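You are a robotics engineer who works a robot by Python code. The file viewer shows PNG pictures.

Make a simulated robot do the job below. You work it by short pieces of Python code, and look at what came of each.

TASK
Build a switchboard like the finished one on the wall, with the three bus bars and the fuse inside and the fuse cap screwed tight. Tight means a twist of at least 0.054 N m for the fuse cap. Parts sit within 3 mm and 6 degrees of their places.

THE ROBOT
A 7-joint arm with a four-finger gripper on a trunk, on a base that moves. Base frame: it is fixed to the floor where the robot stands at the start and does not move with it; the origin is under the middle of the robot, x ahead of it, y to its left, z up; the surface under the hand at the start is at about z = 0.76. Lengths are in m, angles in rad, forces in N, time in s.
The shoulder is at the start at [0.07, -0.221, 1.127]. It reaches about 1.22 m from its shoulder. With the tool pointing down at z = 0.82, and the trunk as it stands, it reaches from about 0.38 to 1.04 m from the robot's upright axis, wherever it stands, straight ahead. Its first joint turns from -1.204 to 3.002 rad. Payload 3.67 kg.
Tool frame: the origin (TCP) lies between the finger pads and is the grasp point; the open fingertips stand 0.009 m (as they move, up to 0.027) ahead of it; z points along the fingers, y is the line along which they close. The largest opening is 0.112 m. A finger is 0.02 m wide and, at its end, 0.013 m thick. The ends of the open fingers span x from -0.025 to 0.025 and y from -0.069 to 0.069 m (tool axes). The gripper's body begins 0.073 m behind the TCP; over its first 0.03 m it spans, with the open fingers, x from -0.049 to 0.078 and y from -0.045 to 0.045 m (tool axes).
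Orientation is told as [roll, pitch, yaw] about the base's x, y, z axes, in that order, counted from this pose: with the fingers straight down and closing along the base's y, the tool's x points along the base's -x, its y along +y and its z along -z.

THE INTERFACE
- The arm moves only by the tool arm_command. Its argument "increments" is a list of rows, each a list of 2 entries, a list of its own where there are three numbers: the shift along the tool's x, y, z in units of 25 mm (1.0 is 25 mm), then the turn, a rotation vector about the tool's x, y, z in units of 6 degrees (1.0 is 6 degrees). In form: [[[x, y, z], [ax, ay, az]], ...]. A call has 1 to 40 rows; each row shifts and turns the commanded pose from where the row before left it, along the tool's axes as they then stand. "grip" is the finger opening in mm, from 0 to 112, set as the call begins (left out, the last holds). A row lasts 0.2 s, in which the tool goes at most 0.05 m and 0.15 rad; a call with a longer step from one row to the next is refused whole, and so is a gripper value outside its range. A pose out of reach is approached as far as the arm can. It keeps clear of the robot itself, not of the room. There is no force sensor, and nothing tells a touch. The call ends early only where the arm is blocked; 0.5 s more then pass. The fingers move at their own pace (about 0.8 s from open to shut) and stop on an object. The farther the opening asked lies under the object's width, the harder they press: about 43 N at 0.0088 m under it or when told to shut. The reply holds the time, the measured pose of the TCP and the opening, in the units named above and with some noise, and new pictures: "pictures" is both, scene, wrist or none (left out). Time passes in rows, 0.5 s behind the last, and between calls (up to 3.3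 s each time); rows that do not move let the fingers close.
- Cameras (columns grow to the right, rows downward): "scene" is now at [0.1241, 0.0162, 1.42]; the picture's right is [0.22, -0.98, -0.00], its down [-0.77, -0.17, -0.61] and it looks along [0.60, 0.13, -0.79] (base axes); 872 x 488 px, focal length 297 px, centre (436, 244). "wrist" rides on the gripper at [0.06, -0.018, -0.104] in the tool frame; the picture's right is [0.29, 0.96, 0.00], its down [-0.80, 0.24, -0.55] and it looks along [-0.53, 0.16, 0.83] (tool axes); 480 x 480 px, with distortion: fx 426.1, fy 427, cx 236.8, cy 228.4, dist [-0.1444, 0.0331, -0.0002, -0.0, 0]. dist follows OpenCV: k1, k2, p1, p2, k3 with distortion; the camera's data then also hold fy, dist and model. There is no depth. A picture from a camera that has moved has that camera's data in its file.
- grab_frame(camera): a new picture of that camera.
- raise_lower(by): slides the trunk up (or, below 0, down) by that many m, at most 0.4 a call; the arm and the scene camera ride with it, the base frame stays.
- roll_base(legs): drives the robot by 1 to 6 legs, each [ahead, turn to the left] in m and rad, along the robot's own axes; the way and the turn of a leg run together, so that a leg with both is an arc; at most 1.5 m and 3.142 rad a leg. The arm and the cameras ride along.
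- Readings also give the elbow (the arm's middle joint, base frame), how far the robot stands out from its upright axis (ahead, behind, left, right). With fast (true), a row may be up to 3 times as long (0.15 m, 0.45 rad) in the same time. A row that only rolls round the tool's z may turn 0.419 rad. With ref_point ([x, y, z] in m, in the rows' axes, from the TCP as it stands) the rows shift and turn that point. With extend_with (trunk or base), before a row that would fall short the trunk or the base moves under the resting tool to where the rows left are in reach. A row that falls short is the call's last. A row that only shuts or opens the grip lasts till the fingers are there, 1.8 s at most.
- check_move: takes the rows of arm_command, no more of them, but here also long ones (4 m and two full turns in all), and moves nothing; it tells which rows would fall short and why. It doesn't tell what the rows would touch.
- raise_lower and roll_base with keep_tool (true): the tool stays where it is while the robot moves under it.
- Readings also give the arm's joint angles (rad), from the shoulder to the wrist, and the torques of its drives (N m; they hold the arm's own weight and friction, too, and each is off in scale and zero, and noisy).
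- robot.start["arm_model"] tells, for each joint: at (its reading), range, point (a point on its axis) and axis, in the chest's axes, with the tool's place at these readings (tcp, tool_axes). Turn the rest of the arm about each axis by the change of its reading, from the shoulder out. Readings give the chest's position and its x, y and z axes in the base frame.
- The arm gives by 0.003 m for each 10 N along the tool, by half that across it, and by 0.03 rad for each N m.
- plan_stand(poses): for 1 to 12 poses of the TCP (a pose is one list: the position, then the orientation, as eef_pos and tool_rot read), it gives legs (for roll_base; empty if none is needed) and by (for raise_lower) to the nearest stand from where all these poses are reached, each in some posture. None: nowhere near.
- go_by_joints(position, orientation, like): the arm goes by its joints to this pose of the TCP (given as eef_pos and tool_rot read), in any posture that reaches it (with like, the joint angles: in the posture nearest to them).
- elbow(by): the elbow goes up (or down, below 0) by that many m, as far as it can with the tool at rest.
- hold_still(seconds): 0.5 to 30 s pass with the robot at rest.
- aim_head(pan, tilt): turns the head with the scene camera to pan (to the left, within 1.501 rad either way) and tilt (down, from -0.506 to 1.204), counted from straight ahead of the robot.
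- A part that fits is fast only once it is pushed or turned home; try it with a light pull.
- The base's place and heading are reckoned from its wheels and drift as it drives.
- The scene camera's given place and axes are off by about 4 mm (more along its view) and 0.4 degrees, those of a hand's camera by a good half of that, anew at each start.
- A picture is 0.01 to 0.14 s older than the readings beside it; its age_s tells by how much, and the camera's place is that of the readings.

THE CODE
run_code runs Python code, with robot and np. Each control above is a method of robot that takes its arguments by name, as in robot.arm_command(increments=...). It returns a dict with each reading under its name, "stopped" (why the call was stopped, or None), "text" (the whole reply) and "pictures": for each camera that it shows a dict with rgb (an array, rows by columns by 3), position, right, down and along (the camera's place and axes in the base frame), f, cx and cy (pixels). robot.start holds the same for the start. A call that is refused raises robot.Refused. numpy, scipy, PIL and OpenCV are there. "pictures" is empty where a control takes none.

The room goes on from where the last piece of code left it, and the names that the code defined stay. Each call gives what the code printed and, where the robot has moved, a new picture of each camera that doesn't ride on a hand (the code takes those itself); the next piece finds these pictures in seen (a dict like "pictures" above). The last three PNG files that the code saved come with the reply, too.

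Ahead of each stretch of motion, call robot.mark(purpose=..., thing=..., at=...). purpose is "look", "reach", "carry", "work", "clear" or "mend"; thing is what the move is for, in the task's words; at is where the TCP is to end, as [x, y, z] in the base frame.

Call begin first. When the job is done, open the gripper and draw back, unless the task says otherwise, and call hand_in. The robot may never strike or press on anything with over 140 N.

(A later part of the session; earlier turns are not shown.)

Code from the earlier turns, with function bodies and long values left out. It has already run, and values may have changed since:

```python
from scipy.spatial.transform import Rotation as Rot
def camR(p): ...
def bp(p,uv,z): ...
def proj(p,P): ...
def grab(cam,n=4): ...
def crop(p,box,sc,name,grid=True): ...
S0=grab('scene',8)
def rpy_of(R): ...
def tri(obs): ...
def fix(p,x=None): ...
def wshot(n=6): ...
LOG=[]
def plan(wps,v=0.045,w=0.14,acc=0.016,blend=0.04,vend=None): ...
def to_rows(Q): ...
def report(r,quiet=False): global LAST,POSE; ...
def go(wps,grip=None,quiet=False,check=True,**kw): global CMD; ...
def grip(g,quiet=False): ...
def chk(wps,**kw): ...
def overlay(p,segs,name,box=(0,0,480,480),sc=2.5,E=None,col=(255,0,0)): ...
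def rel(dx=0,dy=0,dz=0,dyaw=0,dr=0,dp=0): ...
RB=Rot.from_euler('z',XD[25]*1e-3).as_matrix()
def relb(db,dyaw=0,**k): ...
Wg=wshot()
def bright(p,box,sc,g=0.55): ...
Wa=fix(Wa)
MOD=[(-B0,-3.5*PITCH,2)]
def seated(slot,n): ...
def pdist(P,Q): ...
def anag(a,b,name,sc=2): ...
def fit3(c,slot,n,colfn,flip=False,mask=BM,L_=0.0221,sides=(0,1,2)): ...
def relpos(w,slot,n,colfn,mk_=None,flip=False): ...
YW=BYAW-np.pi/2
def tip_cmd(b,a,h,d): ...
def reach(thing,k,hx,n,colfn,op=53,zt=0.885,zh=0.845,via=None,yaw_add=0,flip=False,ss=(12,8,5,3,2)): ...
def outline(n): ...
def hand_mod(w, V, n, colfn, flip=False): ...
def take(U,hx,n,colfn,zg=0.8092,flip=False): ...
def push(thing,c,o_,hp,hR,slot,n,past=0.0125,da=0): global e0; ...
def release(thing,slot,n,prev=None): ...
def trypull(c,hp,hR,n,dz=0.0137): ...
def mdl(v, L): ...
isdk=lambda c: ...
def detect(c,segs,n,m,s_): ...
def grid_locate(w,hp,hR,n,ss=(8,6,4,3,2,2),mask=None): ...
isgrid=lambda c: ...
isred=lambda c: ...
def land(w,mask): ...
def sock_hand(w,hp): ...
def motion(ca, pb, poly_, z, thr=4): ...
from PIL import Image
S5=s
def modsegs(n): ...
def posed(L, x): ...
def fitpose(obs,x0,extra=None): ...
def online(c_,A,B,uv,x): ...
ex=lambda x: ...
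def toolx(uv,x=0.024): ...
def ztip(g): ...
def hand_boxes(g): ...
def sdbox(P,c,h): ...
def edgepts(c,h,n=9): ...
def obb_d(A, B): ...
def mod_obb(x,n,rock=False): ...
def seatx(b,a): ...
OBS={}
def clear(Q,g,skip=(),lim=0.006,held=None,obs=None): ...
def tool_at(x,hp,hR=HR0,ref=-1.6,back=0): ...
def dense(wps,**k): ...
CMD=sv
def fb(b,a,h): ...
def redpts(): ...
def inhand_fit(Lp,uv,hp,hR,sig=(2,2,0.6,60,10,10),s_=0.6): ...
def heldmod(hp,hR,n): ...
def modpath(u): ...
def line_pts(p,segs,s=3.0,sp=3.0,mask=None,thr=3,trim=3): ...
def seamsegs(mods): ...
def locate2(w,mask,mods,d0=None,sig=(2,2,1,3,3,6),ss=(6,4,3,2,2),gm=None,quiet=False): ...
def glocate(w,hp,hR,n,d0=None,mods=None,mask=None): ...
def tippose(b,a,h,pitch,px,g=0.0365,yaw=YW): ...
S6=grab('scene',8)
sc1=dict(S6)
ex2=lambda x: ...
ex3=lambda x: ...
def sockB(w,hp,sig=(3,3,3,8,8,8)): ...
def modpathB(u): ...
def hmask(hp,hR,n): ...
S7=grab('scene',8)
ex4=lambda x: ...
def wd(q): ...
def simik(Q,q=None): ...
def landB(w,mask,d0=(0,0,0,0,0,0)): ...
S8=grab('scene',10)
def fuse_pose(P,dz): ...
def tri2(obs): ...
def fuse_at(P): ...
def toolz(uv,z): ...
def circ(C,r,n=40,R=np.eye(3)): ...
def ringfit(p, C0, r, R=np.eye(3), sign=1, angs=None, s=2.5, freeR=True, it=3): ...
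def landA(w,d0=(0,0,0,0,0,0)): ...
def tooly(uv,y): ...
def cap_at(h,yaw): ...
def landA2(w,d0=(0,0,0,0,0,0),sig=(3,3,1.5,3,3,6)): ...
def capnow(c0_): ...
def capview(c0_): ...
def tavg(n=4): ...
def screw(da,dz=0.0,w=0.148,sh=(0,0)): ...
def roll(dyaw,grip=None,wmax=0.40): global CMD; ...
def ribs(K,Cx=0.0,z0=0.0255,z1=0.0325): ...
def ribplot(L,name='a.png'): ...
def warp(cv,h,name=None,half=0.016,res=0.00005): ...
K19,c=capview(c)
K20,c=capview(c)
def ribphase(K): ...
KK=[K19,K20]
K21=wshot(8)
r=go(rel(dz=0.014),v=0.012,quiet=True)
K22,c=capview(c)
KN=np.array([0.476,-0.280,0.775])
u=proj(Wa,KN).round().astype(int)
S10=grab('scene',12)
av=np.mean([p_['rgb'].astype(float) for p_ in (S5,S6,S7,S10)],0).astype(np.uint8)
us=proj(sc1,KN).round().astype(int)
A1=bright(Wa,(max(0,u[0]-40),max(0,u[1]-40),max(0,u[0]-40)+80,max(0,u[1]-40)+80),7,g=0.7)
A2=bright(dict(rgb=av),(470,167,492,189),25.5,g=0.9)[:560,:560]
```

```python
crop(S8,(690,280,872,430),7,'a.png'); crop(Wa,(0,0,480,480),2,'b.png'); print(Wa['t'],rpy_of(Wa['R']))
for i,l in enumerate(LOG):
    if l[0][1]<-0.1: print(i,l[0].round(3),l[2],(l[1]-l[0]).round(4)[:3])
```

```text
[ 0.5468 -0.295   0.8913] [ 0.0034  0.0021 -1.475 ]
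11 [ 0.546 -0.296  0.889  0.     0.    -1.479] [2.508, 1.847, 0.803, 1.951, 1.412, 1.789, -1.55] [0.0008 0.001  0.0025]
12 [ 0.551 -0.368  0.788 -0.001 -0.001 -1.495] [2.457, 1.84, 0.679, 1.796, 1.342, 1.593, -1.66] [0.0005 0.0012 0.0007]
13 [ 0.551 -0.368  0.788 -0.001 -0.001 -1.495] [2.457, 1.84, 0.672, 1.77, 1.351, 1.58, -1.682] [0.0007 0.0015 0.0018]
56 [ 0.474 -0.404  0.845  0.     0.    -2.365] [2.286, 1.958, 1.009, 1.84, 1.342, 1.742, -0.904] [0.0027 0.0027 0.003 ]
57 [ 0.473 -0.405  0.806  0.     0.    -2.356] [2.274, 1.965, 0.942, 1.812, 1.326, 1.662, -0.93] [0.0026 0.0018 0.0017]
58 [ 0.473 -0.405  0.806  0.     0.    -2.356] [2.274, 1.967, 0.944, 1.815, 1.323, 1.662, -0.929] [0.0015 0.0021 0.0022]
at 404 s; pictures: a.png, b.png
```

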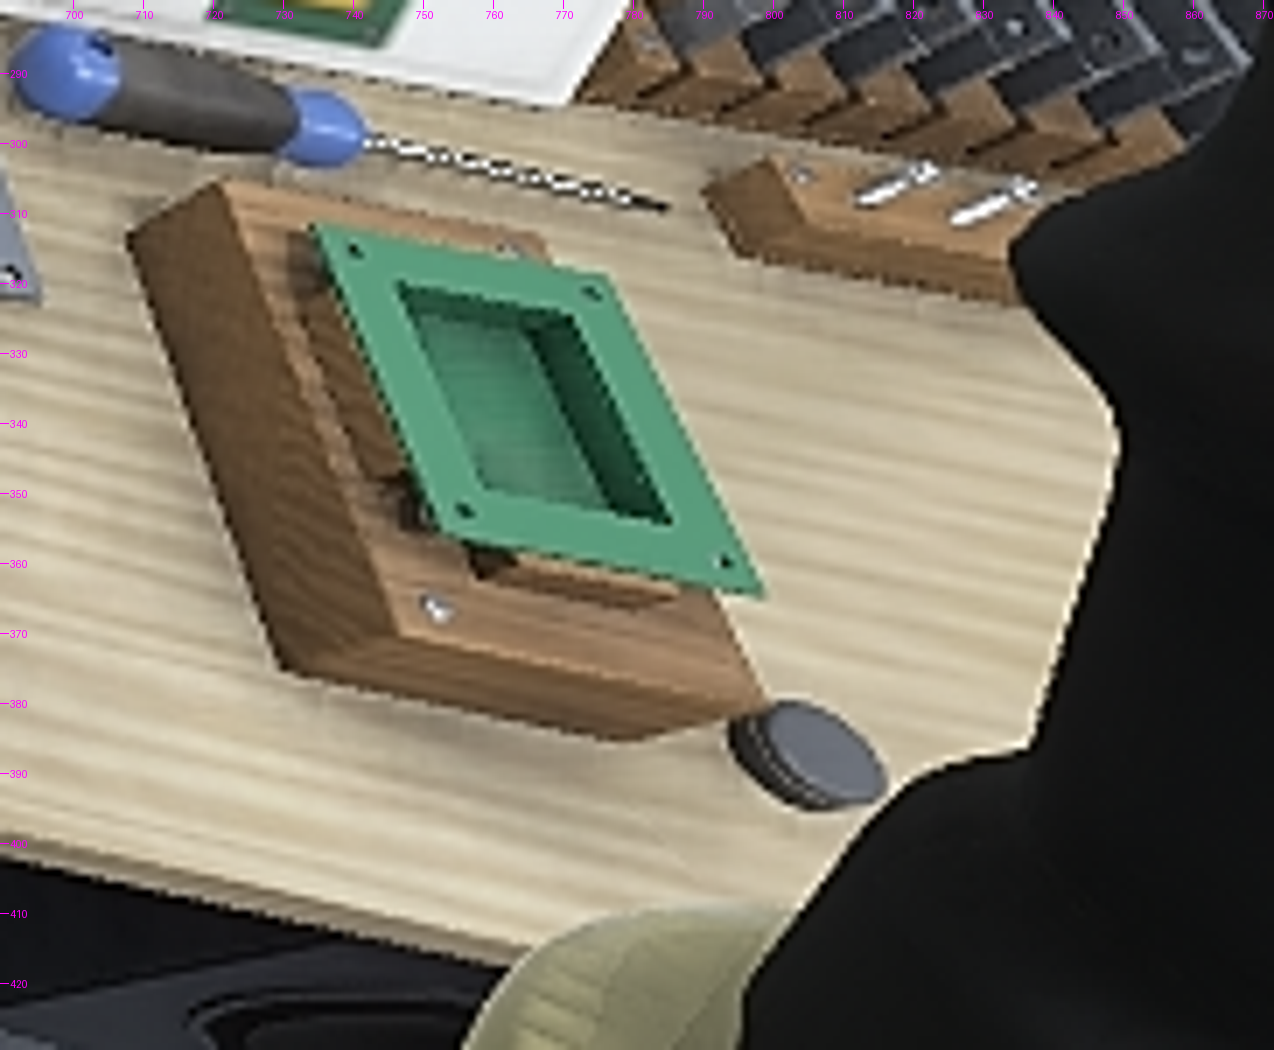

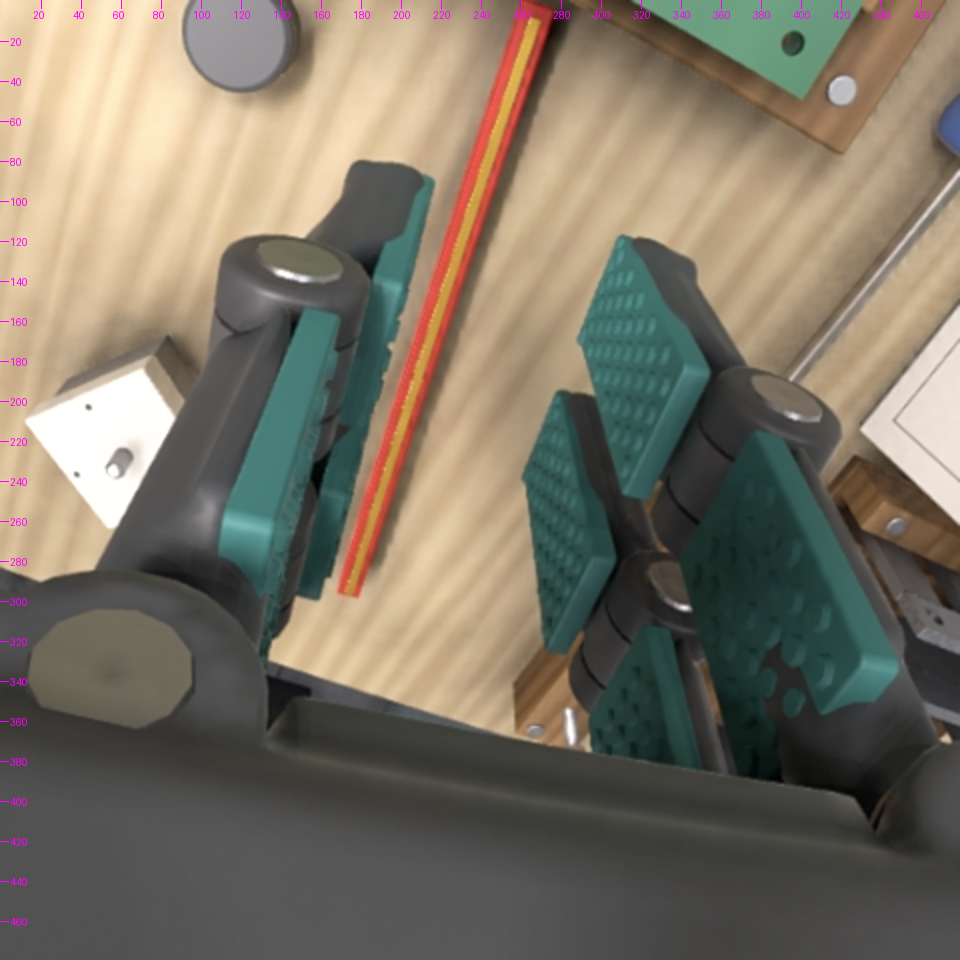

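```python
import inspect
S11=grab('scene',6)
print({k:S11[k] for k in ('position','right','down','along')})
Image.fromarray(S11['rgb']).resize((1744,976),Image.BICUBIC).save('s11.png')
Image.fromarray(S8['rgb']).resize((1744,976),Image.BICUBIC).save('s8.png')
Image.fromarray(Wa['rgb']).resize((960,960),Image.BICUBIC).save('wa.png')
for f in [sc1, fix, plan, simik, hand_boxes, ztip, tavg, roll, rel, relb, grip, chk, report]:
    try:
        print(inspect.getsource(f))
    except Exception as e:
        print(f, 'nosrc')
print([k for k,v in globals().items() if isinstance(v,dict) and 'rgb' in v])
```

```text
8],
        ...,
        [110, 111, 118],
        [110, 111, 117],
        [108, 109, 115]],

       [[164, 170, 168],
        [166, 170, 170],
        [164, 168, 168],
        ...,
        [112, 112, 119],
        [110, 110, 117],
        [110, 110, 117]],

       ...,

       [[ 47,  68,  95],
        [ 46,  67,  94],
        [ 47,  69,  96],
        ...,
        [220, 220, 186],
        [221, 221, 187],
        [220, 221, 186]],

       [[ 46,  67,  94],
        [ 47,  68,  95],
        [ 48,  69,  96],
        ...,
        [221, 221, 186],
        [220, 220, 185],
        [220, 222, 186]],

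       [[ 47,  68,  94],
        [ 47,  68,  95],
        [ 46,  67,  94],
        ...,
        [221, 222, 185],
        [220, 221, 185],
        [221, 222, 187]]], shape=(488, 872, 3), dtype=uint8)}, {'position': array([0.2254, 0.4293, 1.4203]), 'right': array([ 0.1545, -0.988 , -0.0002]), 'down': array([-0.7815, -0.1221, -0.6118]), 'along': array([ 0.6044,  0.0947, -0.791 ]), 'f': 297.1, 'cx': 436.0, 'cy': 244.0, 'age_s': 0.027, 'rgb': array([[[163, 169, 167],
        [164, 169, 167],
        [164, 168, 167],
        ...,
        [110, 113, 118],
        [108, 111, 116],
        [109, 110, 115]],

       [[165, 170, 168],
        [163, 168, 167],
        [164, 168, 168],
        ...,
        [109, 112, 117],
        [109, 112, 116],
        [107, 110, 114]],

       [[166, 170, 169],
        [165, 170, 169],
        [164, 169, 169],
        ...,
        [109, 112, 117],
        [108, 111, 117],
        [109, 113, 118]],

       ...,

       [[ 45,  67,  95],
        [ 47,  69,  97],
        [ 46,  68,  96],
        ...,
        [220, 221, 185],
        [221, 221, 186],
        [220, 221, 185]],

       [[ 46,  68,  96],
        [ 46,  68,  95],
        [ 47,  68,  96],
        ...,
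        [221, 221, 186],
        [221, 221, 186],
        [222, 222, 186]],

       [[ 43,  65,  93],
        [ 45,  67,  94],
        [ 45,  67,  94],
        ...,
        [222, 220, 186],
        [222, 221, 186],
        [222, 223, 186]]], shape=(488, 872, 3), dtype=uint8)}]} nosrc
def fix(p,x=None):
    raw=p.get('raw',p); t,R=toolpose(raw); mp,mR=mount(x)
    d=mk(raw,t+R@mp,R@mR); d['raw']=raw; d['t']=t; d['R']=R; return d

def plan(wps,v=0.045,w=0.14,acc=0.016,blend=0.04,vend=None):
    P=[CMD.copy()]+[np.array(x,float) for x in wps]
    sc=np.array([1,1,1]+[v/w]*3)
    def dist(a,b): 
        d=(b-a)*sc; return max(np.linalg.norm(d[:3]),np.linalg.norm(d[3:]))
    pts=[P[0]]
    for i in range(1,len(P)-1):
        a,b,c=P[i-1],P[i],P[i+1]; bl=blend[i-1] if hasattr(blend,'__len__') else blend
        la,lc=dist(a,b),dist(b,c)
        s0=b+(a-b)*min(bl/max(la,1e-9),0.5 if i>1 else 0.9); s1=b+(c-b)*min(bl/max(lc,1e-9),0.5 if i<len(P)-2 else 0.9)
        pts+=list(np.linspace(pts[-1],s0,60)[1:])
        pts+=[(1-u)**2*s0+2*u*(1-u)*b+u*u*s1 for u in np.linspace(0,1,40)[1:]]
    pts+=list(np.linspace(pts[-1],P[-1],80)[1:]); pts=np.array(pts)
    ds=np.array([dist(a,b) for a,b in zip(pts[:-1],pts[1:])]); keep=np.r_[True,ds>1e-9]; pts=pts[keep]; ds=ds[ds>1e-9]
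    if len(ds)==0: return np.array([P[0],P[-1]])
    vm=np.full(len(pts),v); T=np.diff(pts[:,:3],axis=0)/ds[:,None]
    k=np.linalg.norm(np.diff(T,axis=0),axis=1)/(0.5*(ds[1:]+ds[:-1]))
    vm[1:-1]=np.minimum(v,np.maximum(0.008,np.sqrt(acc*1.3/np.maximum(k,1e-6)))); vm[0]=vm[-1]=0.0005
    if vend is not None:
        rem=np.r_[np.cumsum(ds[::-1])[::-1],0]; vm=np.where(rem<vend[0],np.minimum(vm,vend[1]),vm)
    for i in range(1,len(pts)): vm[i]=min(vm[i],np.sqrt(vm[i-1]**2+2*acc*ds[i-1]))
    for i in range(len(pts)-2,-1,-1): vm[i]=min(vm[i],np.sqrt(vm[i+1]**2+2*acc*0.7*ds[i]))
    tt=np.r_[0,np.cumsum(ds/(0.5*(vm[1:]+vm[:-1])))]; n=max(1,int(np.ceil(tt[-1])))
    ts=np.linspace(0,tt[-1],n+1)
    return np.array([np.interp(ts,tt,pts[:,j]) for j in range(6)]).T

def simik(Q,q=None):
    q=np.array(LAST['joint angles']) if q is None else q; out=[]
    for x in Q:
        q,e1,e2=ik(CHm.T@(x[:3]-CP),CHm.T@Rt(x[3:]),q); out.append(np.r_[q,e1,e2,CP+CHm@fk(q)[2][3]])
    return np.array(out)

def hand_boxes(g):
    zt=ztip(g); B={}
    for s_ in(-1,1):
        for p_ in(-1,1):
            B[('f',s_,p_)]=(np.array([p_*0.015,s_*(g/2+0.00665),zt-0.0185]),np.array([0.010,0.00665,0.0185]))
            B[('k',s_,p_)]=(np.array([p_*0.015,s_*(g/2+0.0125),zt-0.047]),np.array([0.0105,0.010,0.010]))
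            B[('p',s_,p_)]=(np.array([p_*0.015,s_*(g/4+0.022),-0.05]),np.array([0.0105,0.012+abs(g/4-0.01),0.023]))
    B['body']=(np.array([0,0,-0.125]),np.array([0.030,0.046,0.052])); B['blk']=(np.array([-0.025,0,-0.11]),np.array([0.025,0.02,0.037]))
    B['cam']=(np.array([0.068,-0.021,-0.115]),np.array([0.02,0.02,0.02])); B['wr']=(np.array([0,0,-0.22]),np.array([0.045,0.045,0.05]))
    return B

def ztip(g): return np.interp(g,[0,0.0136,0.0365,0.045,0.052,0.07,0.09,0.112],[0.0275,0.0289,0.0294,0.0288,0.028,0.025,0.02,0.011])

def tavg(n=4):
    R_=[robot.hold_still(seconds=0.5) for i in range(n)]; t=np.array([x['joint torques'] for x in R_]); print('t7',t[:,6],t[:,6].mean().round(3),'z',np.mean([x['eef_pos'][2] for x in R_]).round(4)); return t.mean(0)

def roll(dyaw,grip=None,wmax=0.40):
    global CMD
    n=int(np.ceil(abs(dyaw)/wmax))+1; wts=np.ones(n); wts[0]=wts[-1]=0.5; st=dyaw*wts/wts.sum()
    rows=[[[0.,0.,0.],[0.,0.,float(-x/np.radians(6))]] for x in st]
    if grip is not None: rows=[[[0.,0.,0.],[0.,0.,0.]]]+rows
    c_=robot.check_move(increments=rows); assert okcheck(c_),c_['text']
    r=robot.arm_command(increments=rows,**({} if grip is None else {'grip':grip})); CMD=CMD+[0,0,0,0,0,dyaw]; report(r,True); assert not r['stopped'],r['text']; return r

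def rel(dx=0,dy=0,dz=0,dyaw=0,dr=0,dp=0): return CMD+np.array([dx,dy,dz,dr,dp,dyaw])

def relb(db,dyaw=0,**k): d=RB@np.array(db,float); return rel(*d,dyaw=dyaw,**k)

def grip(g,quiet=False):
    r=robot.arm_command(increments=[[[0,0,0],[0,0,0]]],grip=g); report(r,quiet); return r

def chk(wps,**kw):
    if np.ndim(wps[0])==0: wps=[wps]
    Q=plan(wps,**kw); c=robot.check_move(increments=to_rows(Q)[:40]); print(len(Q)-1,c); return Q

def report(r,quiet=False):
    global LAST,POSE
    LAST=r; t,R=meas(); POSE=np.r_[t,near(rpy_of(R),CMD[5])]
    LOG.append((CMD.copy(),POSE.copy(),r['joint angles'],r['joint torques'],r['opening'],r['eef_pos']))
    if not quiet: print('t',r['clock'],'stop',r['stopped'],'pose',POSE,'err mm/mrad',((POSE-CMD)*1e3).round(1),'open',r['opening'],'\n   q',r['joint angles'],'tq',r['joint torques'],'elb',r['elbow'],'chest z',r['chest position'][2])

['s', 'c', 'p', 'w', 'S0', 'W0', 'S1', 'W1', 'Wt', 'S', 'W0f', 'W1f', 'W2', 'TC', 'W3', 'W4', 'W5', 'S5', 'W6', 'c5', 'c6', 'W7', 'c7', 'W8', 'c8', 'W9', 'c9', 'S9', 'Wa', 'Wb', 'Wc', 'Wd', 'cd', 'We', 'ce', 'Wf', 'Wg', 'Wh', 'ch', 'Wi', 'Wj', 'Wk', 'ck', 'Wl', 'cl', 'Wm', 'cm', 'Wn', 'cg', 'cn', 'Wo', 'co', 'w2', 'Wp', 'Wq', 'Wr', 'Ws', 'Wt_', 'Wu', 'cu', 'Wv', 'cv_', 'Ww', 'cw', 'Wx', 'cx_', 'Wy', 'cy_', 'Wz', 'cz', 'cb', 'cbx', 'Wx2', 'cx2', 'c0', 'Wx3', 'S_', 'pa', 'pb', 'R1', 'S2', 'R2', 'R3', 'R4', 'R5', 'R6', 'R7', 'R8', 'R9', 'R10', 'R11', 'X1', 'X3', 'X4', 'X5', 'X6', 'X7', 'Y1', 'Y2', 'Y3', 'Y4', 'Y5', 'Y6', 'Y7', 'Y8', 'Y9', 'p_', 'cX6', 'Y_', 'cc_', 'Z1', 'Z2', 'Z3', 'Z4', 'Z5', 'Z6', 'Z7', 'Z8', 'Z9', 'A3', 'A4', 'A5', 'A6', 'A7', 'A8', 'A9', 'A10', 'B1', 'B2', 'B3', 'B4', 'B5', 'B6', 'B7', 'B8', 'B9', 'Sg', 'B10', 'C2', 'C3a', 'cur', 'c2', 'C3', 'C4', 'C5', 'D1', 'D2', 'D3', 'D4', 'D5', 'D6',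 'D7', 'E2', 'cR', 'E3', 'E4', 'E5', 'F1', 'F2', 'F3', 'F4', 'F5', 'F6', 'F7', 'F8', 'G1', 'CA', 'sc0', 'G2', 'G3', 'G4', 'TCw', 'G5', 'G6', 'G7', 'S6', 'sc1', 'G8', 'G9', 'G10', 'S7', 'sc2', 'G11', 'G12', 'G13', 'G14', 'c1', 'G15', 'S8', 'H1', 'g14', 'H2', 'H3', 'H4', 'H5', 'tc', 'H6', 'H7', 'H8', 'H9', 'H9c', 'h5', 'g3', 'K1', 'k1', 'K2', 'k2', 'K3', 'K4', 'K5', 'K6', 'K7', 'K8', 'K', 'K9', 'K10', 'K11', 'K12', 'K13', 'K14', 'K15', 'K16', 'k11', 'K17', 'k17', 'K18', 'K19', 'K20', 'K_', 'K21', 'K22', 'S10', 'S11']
at 404 s; pictures: s11.png, s8.png, wa.png
```

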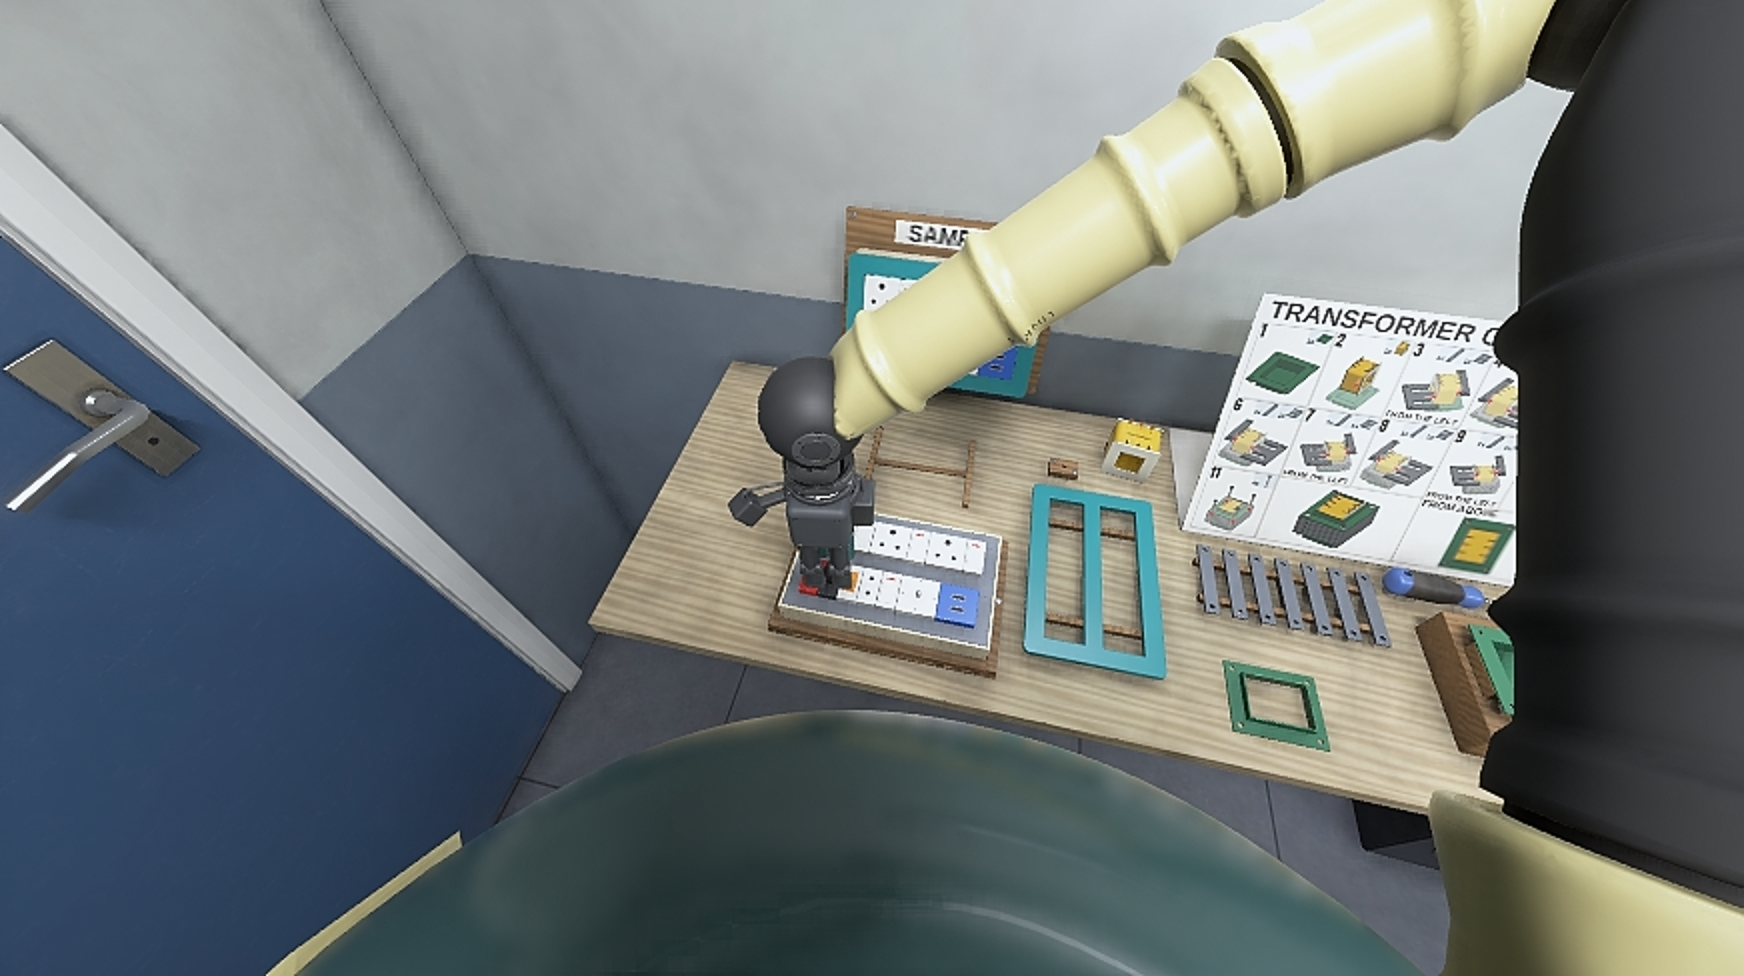

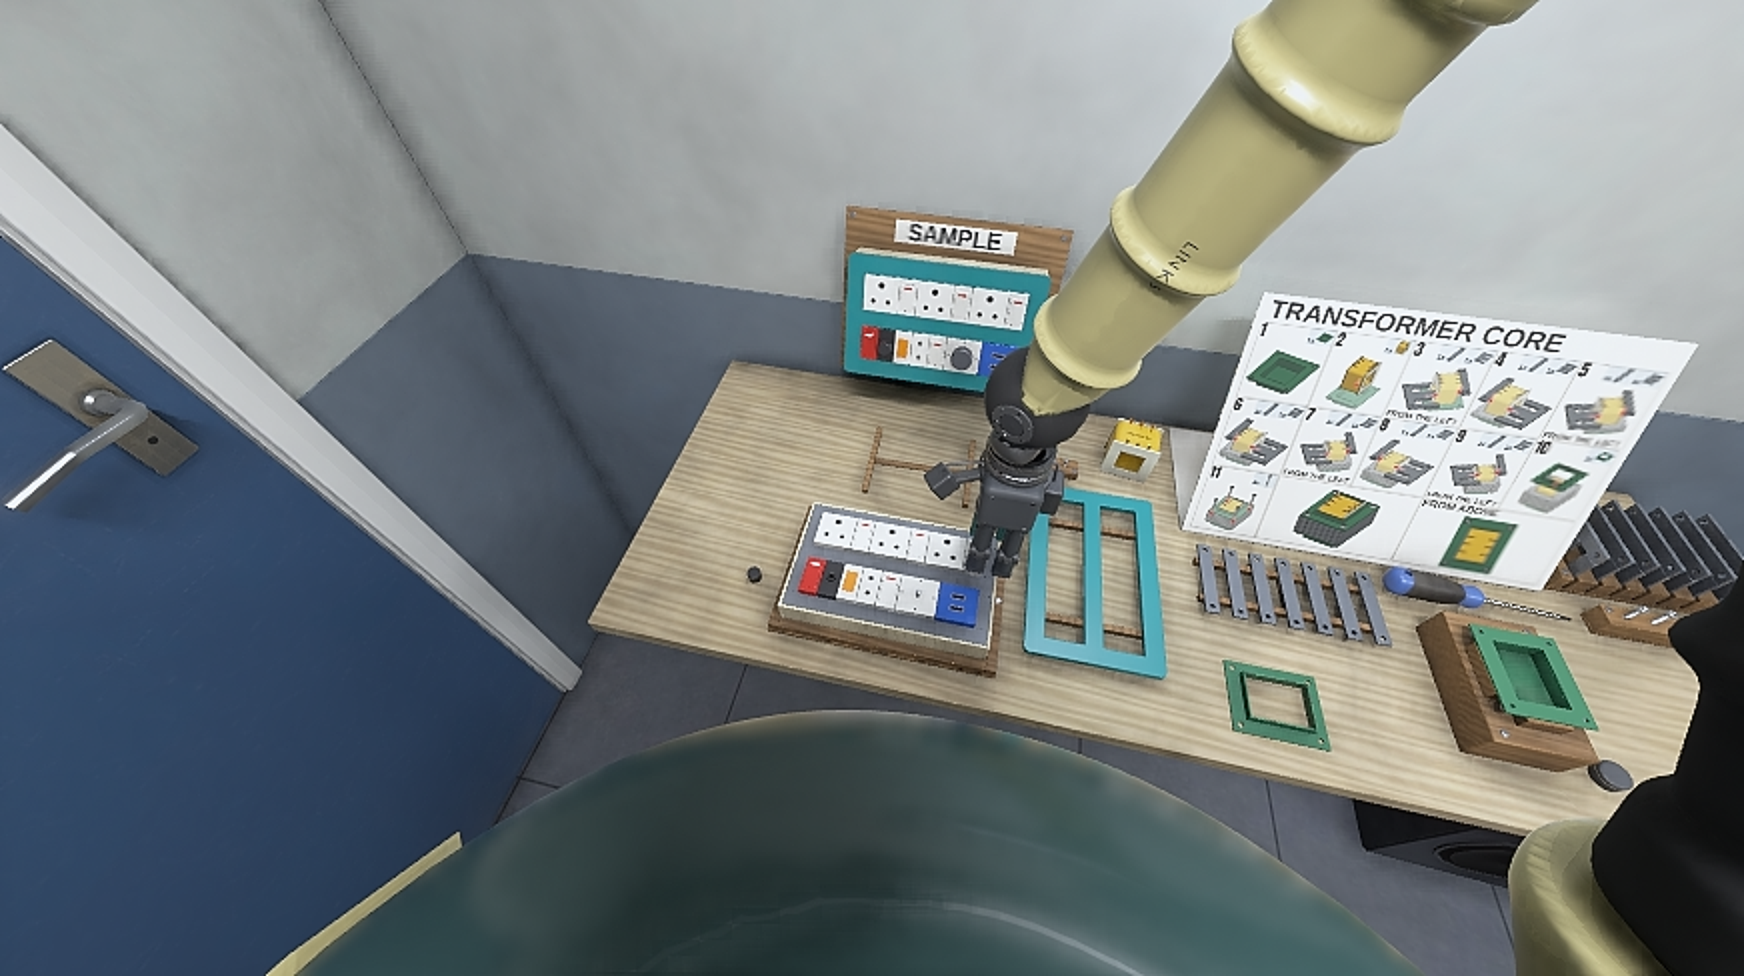

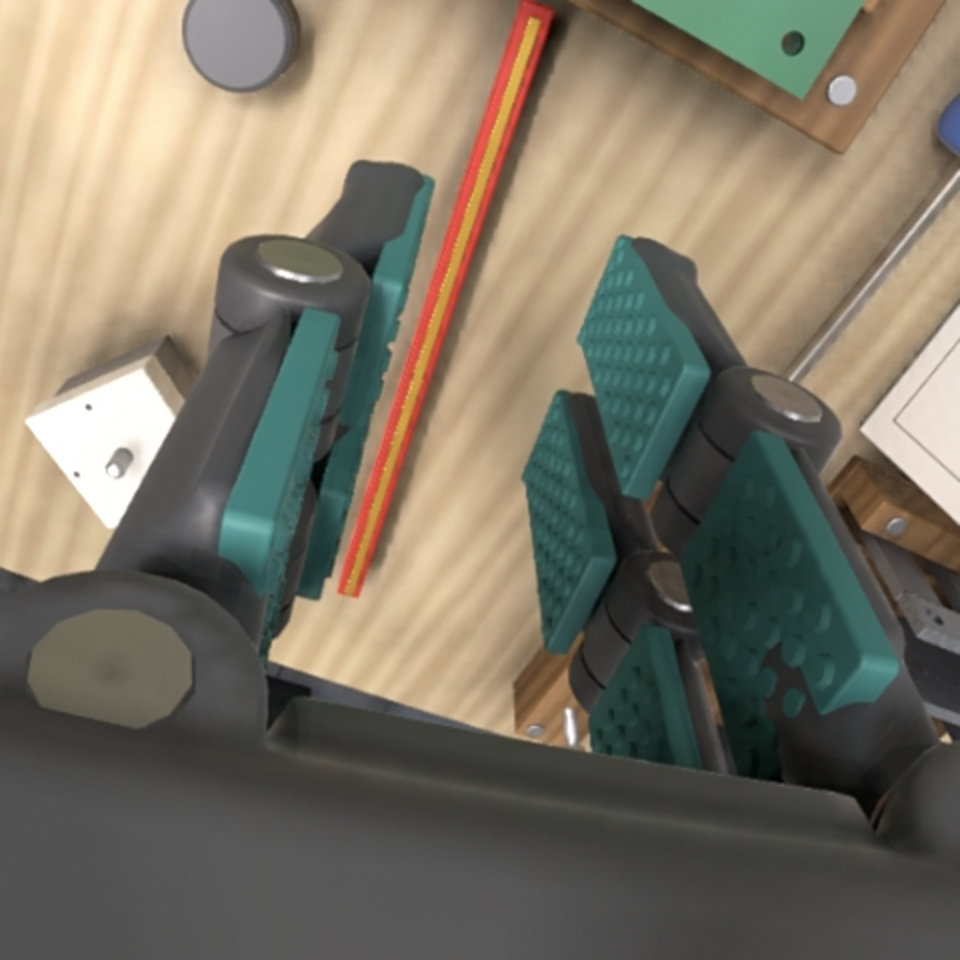

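```python
PICS={k:v for k,v in globals().items() if isinstance(v,dict) and 'rgb' in v}
KN=np.array([0.476,-0.280,0.772])
lst=[]
for k,p in PICS.items():
    try:
        c=(KN-np.array(p['position']))@camR(p)
        if c[2]<0.03 or np.hypot(c[0],c[1])/c[2]>(0.9 if p.get('dist') is not None else 3): continue
        uv=proj(p,KN); H,W=p['rgb'].shape[:2]
        if -10<uv[0]<W+10 and -10<uv[1]<H+10: print(k,uv.round(0),np.round(p['position'],3),round(c[2],3)); lst.append(k)
    except Exception as e: print(k,'err',e)
print(OBS['table'],OBS['cover'],OBS['shaft'])
print({k:v for k,v in sc1.items() if k not in('rgb','all','raw')})
```

```text
s [804. 387.] [0.226 0.43  1.42 ] 0.597
S0 [595. 320.] [0.124 0.016 1.42 ] 0.683
S1 [804. 386.] [0.225 0.43  1.42 ] 0.598
S [803. 387.] [0.225 0.429 1.422] 0.598
S5 [804. 387.] [0.226 0.43  1.42 ] 0.597
S9 [804. 387.] [0.225 0.429 1.42 ] 0.597
Wa [118.  15.] [ 0.521 -0.236  0.997] 0.2
Wg [206. 391.] [ 0.433 -0.008  0.966] 0.313
S_ [803. 387.] [0.225 0.429 1.422] 0.598
pa [118.  15.] [ 0.521 -0.236  0.997] 0.2
S2 [800. 385.] [0.224 0.405 1.425] 0.594
Sg [804. 387.] [0.225 0.43  1.42 ] 0.597
sc0 [805. 386.] [0.226 0.43  1.42 ] 0.597
S6 [804. 387.] [0.225 0.429 1.42 ] 0.597
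sc1 [806. 386.] [0.225 0.429 1.42 ] 0.597
S7 [804. 387.] [0.225 0.429 1.421] 0.597
sc2 [805. 386.] [0.225 0.429 1.421] 0.597
S8 [804. 387.] [0.225 0.429 1.42 ] 0.597
S10 [804. 387.] [0.225 0.429 1.421] 0.598
S11 [804. 387.] [0.225 0.429 1.421] 0.598
[(array([[1., 0., 0.],
       [0., 1., 0.],
       [0., 0., 1.]]), array([0.65, 0.2 , 0.74]), array([0.35, 0.7 , 0.02]))] [(array([[ 0.9988,  0.05  ,  0.    ],
       [-0.05  ,  0.9988, -0.    ],
       [-0.    ,  0.    ,  1.    ]]), array([0.635 , 0.228 , 0.7685]), array([0.127, 0.082, 0.009]))] [(array([[ 0.9981,  0.0622,  0.    ],
       [-0.0622,  0.9981, -0.    ],
       [-0.    ,  0.    ,  1.    ]]), array([0.5433, 0.4314, 0.818 ]), array([0.003, 0.003, 0.005]))]
{'position': array([0.2254, 0.4293, 1.4203]), 'right': array([ 0.1545, -0.988 , -0.0002]), 'down': array([-0.7815, -0.1221, -0.6118]), 'along': array([ 0.6044,  0.0947, -0.791 ]), 'f': 297.1, 'cx': 437.65000000000003, 'cy': 242.85, 'age_s': 0.027}
at 404 s; pictures: none, as the robot has not moved
```

```python
def trim(p):
    d=dict(p); d['cx']=sc1['cx']; d['cy']=sc1['cy']; return d
crop(S0,(540,250,640,350),10,'a.png')
crop(S8,(700,290,840,410),8,'b.png')
crop(Wa,(70,0,190,70),10,'c.png')
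Image.fromarray(Wg['rgb']).resize((960,960),Image.BICUBIC).save('wg.png')
a=Image.open('c.png'); b=Image.open('wg.png'); im=Image.new('RGB',(1200,1660)); im.paste(a,(0,0)); im.paste(b,(0,700)); im.save('c.png')
import os; os.remove('wg.png')
```

```text
at 404 s; pictures: a.png, b.png, c.png
```

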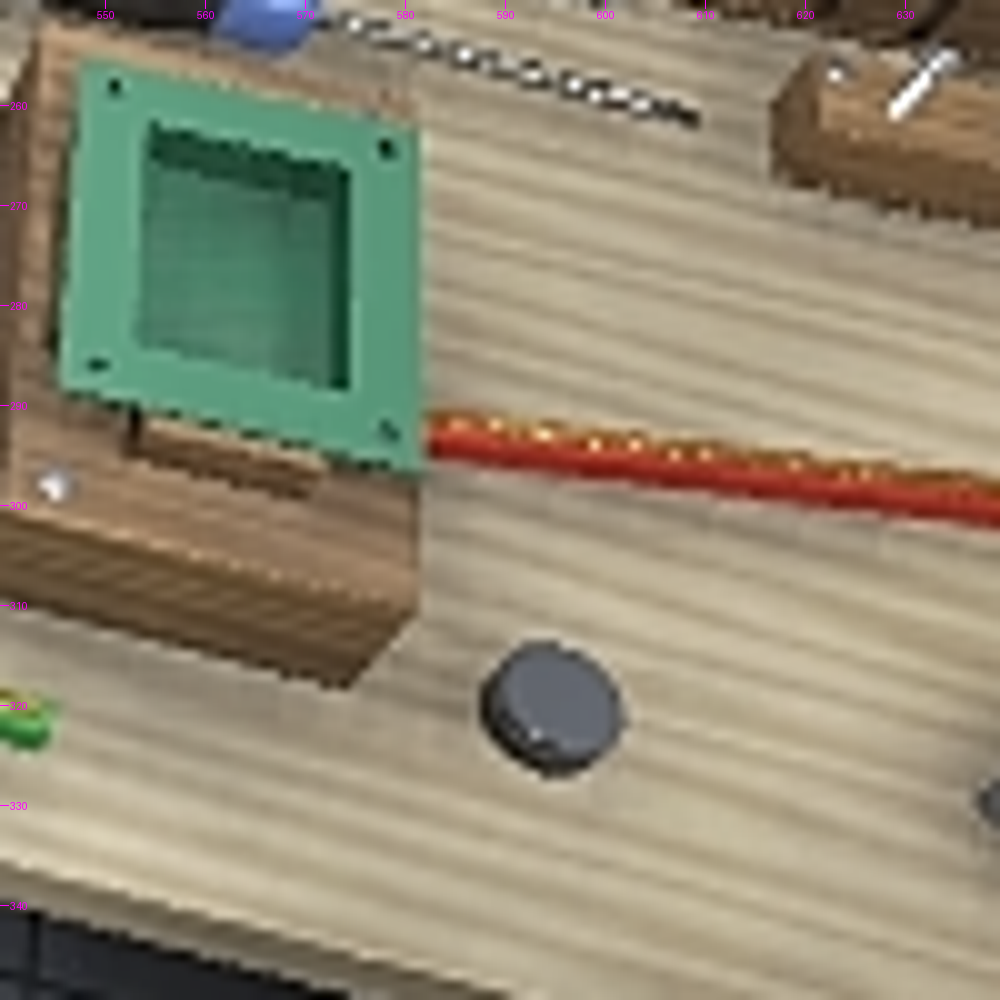

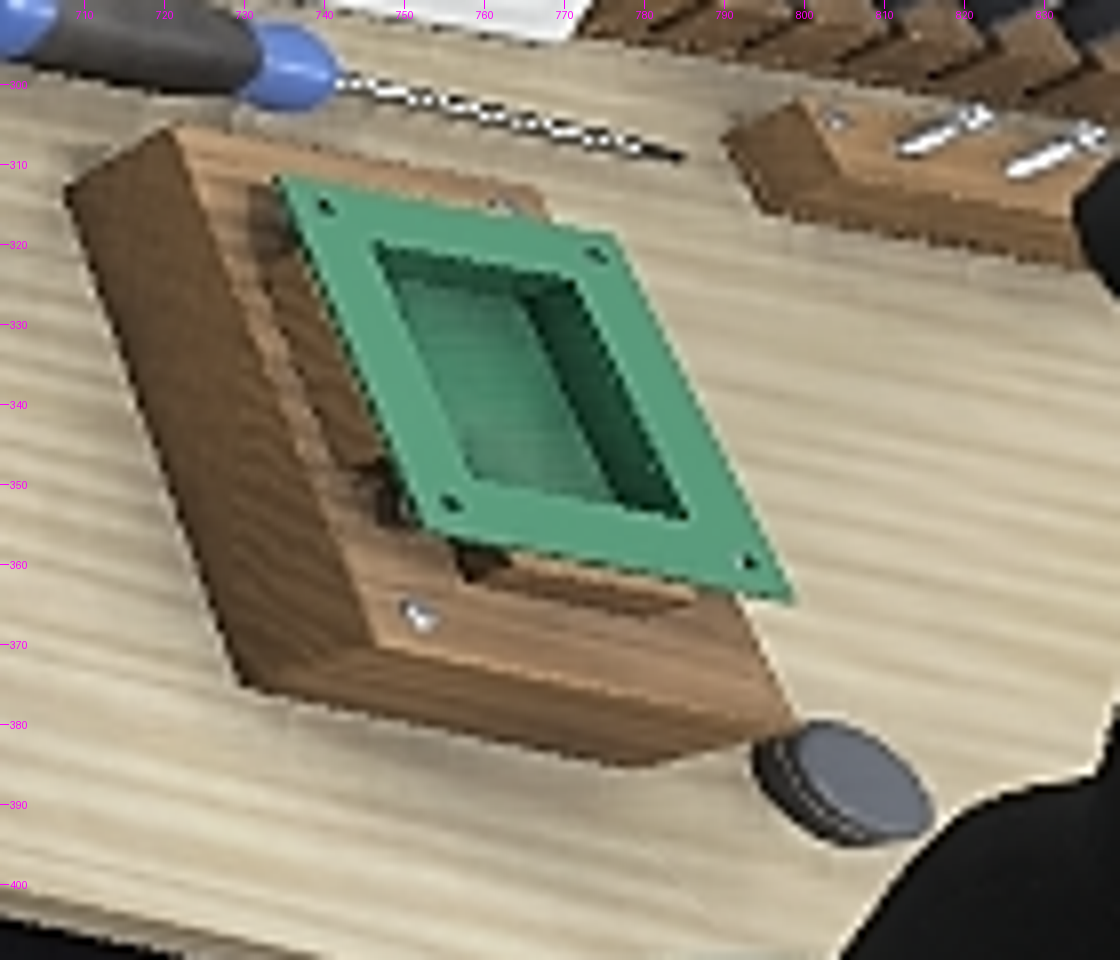

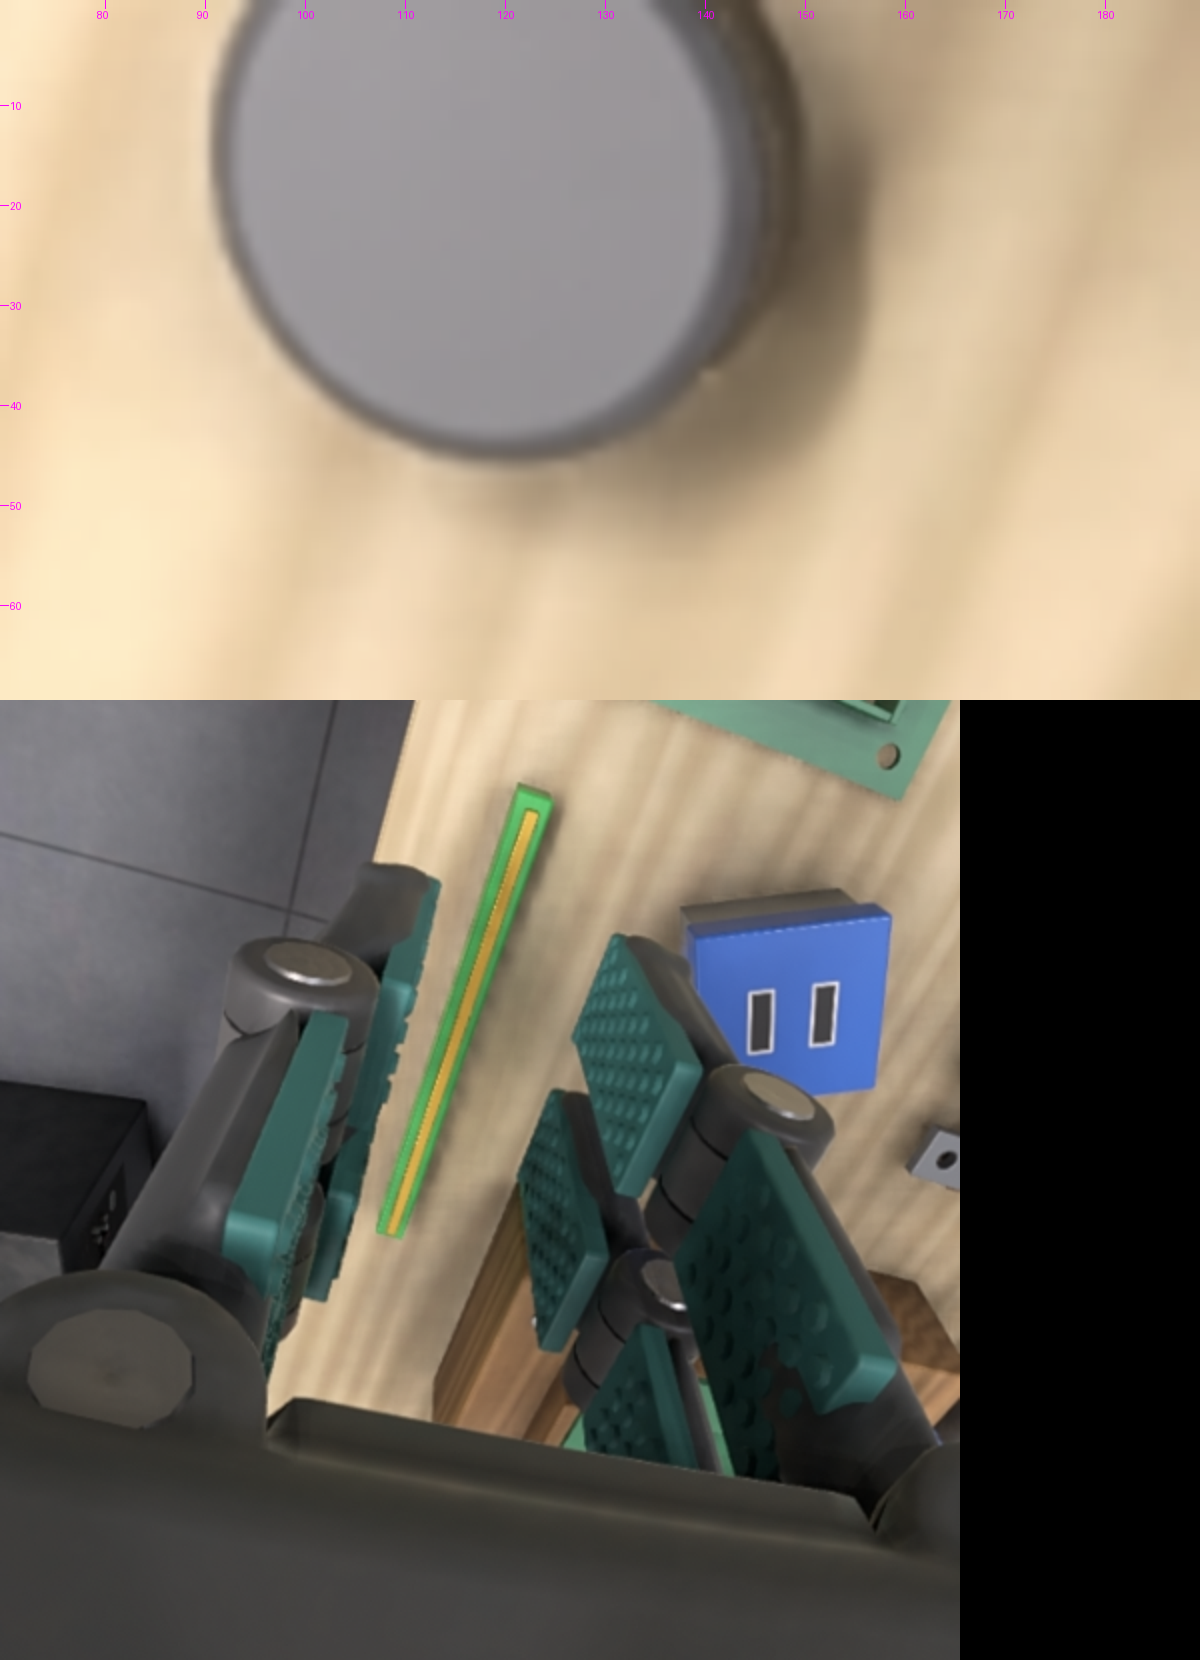

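```python
s8=trim(S8); wa=fix(Wa)
for uv in [(729.5,375),(779,385.5),(707.5,313)]: print('bot',bp(s8,uv,0.76))
for z in (0.79,0.795,0.80):
    print(z,[bp(s8,uv,z).round(4) for uv in [(746,370),(799,380),(721,305.5),(766.5,312.7)]])
for z in (0.815,0.82,0.825):
    print(z,[bp(s8,uv,z).round(4) for uv in [(733.5,311),(776,318.7),(799,364.7),(752,355.3)]])
print('green corner',tri([(s8,(776,318.7)),(wa,(401,49))]))
print('wood corner',tri([(s8,(766.5,312.7)),(wa,(421,76))]))
print('knob',tri([(s8,(807.3,387)),(wa,(117.7,16))]))
for z in (0.770,0.772,0.775,0.778):
    C,r=ringfit(wa,bp(wa,(117.7,16),z),0.0125,sign=-1,angs=np.arange(0,360,10),s=2.5)
    print(z,bp(wa,(117.7,16),z),bp(s8,(807.3,387),z),C,r)
print(wa['t'],rpy_of(wa['R']))
```

```text
bot [ 0.4789 -0.148   0.76  ]
bot [ 0.4727 -0.2391  0.76  ]
bot [ 0.6205 -0.1572  0.76  ]
0.79 [array([ 0.4828, -0.1587,  0.79  ]), array([ 0.4786, -0.2531,  0.79  ]), array([ 0.6271, -0.1685,  0.79  ]), array([ 0.6239, -0.2629,  0.79  ])]
0.795 [array([ 0.4807, -0.154 ,  0.795 ]), array([ 0.4766, -0.2477,  0.795 ]), array([ 0.6239, -0.1638,  0.795 ]), array([ 0.6208, -0.2574,  0.795 ])]
0.8 [array([ 0.4787, -0.1494,  0.8   ]), array([ 0.4745, -0.2423,  0.8   ]), array([ 0.6207, -0.159 ,  0.8   ]), array([ 0.6176, -0.2519,  0.8   ])]
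0.815 [array([ 0.6013, -0.1662,  0.815 ]), array([ 0.5962, -0.2485,  0.815 ]), array([ 0.4992, -0.2422,  0.815 ]), array([ 0.5046, -0.1603,  0.815 ])]
0.82 [array([ 0.5982, -0.1613,  0.82  ]), array([ 0.5931, -0.2429,  0.82  ]), array([ 0.497 , -0.2367,  0.82  ]), array([ 0.5023, -0.1554,  0.82  ])]
0.825 [array([ 0.5951, -0.1564,  0.825 ]), array([ 0.5901, -0.2373,  0.825 ]), array([ 0.4947, -0.2311,  0.825 ]), array([ 0.5   , -0.1505,  0.825 ])]
green corner (array([ 0.592 , -0.2394,  0.8232]), [array([-0.1, -0.4]), array([-1.9, -0.6])])
wood corner (array([ 0.6146, -0.2459,  0.8056]), [array([-0. , -0.2]), array([-1. , -0.4])])
knob (array([ 0.4749, -0.2811,  0.7715]), [array([-0.7, -0.5]), array([-2.1,  0.6])])
0.77 [ 0.4755 -0.2808  0.77  ] [ 0.4747 -0.2837  0.77  ] [ 0.4755 -0.2817  0.77  ] 0.012486804172094235
0.772 [ 0.4759 -0.2804  0.772 ] [ 0.474  -0.2815  0.772 ] [ 0.4759 -0.2813  0.772 ] 0.012376484881000792
0.775 [ 0.4765 -0.2798  0.775 ] [ 0.4728 -0.2782  0.775 ] [ 0.4765 -0.2807  0.775 ] 0.01221037120261926
0.778 [ 0.4771 -0.2792  0.778 ] [ 0.4717 -0.2749  0.778 ] [ 0.4771 -0.2801  0.778 ] 0.01204403250700963
[ 0.5468 -0.295   0.8913] [ 0.0034  0.0021 -1.475 ]
at 404 s; pictures: none, as the robot has not moved
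```

```python
Rj=Rot.from_euler('z',-0.066).as_matrix()
OBS['jig']=[(Rj,np.array([0.547,-0.199,0.7825]),np.array([0.073,0.048,0.0225])),(Rj,np.array([0.546,-0.196,0.815]),np.array([0.049,0.042,0.011]))]
OBS['cap']=[(RB,np.array([0.5500,0.5330,0.8195]),np.array([0.009,0.009,0.007]))]
KN=np.array([0.4757,-0.2811,0.772])
P=lambda x,y,z,yaw=YW: np.array([x,y,z,0,0,yaw])
wps=[P(CMD[0]+0.001,CMD[1],0.900,-1.47),P(0.592,0.36,0.90,-1.55),P(0.592,0.06,0.895),P(KN[0]-0.001,KN[1],0.885),P(KN[0]-0.001,KN[1],0.826)]
Q=plan(wps,blend=[0.025,0.12,0.12,0.035]); print(len(Q))
print(clear(dense(Q) if 'dense' in globals() else Q,0.044,lim=0.02))
J=simik(Q); print(np.c_[J[:,:9],[wd(q) for q in J[:,:7]]].round(2))
print(robot.check_move(increments=to_rows(Q)[:40])['text'])
```

```text
26
{'2pin': (np.float64(18.9), ('f', -1, -1), 0), 'lamp': (np.float64(15.5), ('f', -1, -1), 0), 'holder': (np.float64(18.4), ('f', 1, 1), 0), 'cap': (np.float64(11.0), ('f', 1, 1), 0), 'red': (np.float64(15.4), ('f', 1, 1), 0), 'sA': (np.float64(19.6), ('f', 1, -1), 0), 'sw45': (np.float64(19.2), ('f', 1, -1), 0), 'fuse': (np.float64(19.7), ('f', 1, 1), 0), 'jig': (np.float64(13.6), ('f', 1, 1), 77)}
Traceback (most recent call last):
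  File "code280", line 9, in <module>
    J=simik(Q); print(np.c_[J[:,:9],[wd(q) for q in J[:,:7]]].round(2))
                                     ~~^^^
  File "code225", line 3, in wd
    def wd(q): return np.linalg.norm(q[:3]-Rt(q[3:])[:,2]*0.2215-SH)
                                           ~~^^^^^^^
  File "code4", line 3, in Rt
    def Rt(rpy): return Rot.from_euler('xyz',rpy).as_matrix()@R0
                        ~~~~~~~~~~~~~~^^^^^^^^^^^
ValueError: Expected `angles` to be at most 2-dimensional with width equal to number of axes specified, got (4,) for shape
at 404 s; pictures: none, as the robot has not moved
```

```python
print(np.c_[J[:,:9],[wd(q) for q in Q]].round(2))
print(robot.check_move(increments=to_rows(Q)[:40])['text'])
```

```text
[[ 2.08  0.1   1.06  2.2   1.77  0.93  0.16  0.    0.    0.52]
 [ 2.09  0.1   1.07  2.21  1.79  0.94  0.15  0.    0.    0.52]
 [ 2.11  0.13  1.09  2.21  1.83  0.96  0.13  0.    0.    0.52]
 [ 2.13  0.17  1.09  2.23  1.84  0.97  0.11  0.    0.    0.51]
 [ 2.13  0.24  1.06  2.26  1.82  0.97  0.09  0.    0.    0.49]
 [ 2.15  0.33  1.01  2.29  1.81  0.97  0.05  0.    0.    0.48]
 [ 2.16  0.42  0.96  2.32  1.79  0.98 -0.    0.    0.    0.47]
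 [ 2.18  0.51  0.92  2.35  1.77  0.99 -0.06  0.    0.    0.46]
 [ 2.21  0.61  0.86  2.37  1.75  1.01 -0.12  0.    0.    0.45]
 [ 2.23  0.71  0.81  2.38  1.73  1.03 -0.19  0.    0.    0.44]
 [ 2.27  0.81  0.75  2.39  1.72  1.06 -0.27  0.    0.    0.44]
 [ 2.31  0.92  0.7   2.39  1.7   1.1  -0.35  0.    0.    0.44]
 [ 2.35  1.03  0.64  2.38  1.68  1.15 -0.44  0.    0.    0.44]
 [ 2.41  1.14  0.59  2.37  1.66  1.22 -0.53  0.    0.    0.44]
 [ 2.47  1.27  0.54  2.36  1.63  1.3  -0.63  0.    0.    0.45]
 [ 2.52  1.42  0.53  2.34  1.59  1.42 -0.72  0.    0.    0.46]
 [ 2.55  1.58  0.56  2.32  1.54  1.56 -0.83  0.    0.    0.47]
 [ 2.55  1.72  0.63  2.29  1.5   1.68 -0.94  0.    0.    0.48]
 [ 2.53  1.83  0.71  2.25  1.46  1.77 -1.06  0.    0.    0.5 ]
 [ 2.5   1.91  0.79  2.21  1.42  1.83 -1.18  0.    0.    0.52]
 [ 2.48  1.96  0.85  2.16  1.39  1.87 -1.29  0.    0.    0.54]
 [ 2.47  2.    0.9   2.11  1.37  1.89 -1.37  0.    0.    0.56]
 [ 2.45  2.02  0.91  2.08  1.34  1.88 -1.43  0.    0.    0.57]
 [ 2.44  2.04  0.88  2.06  1.31  1.84 -1.45  0.    0.    0.58]
 [ 2.43  2.05  0.86  2.06  1.29  1.81 -1.46  0.    0.    0.58]
 [ 2.43  2.05  0.85  2.06  1.28  1.8  -1.46  0.    0.    0.58]]
every row is in reach
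at 404 s; pictures: scene
```

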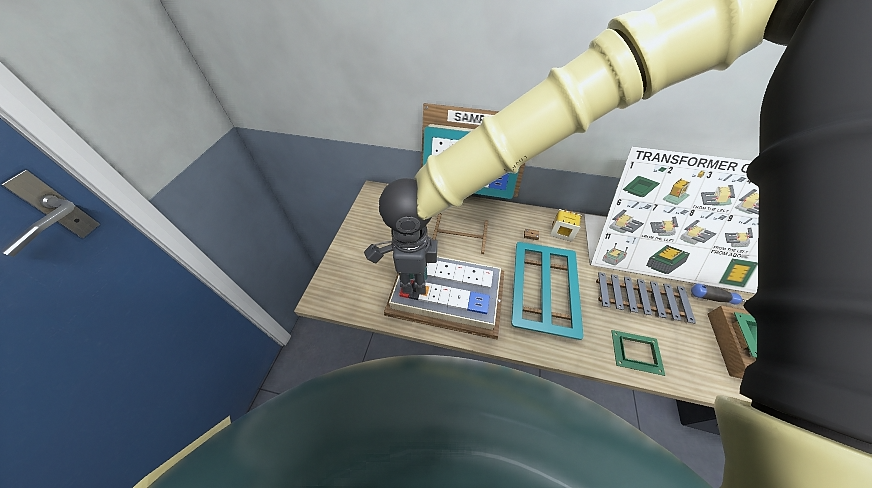

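```python
robot.mark(purpose='reach',thing='regulator knob',at=[0.476,-0.281,0.793])
r=go(wps,grip=44,blend=[0.025,0.12,0.12,0.035])
N1=wshot(6); Image.fromarray(N1['rgb']).resize((1200,1200),Image.BICUBIC).save('a.png')
print(proj(N1,KN))
```

```text
t 410.0 stop None pose [ 0.4724 -0.2818  0.8299 -0.0031 -0.002  -1.636 ] err mm/mrad [-2.3 -0.7  3.9 -3.1 -2.  -3. ] open 0.0445 
   q [2.244, 1.986, 0.956, 2.065, 1.351, 1.705, -1.426] tq [3.38, -26.05, 12.42, 3.07, -0.03, 0.05, 0.37] elb [-0.0044, -0.2841, 0.9976] chest z 1.1275
[249.5798 137.0378]
at 410 s; pictures: scene, a.png
```

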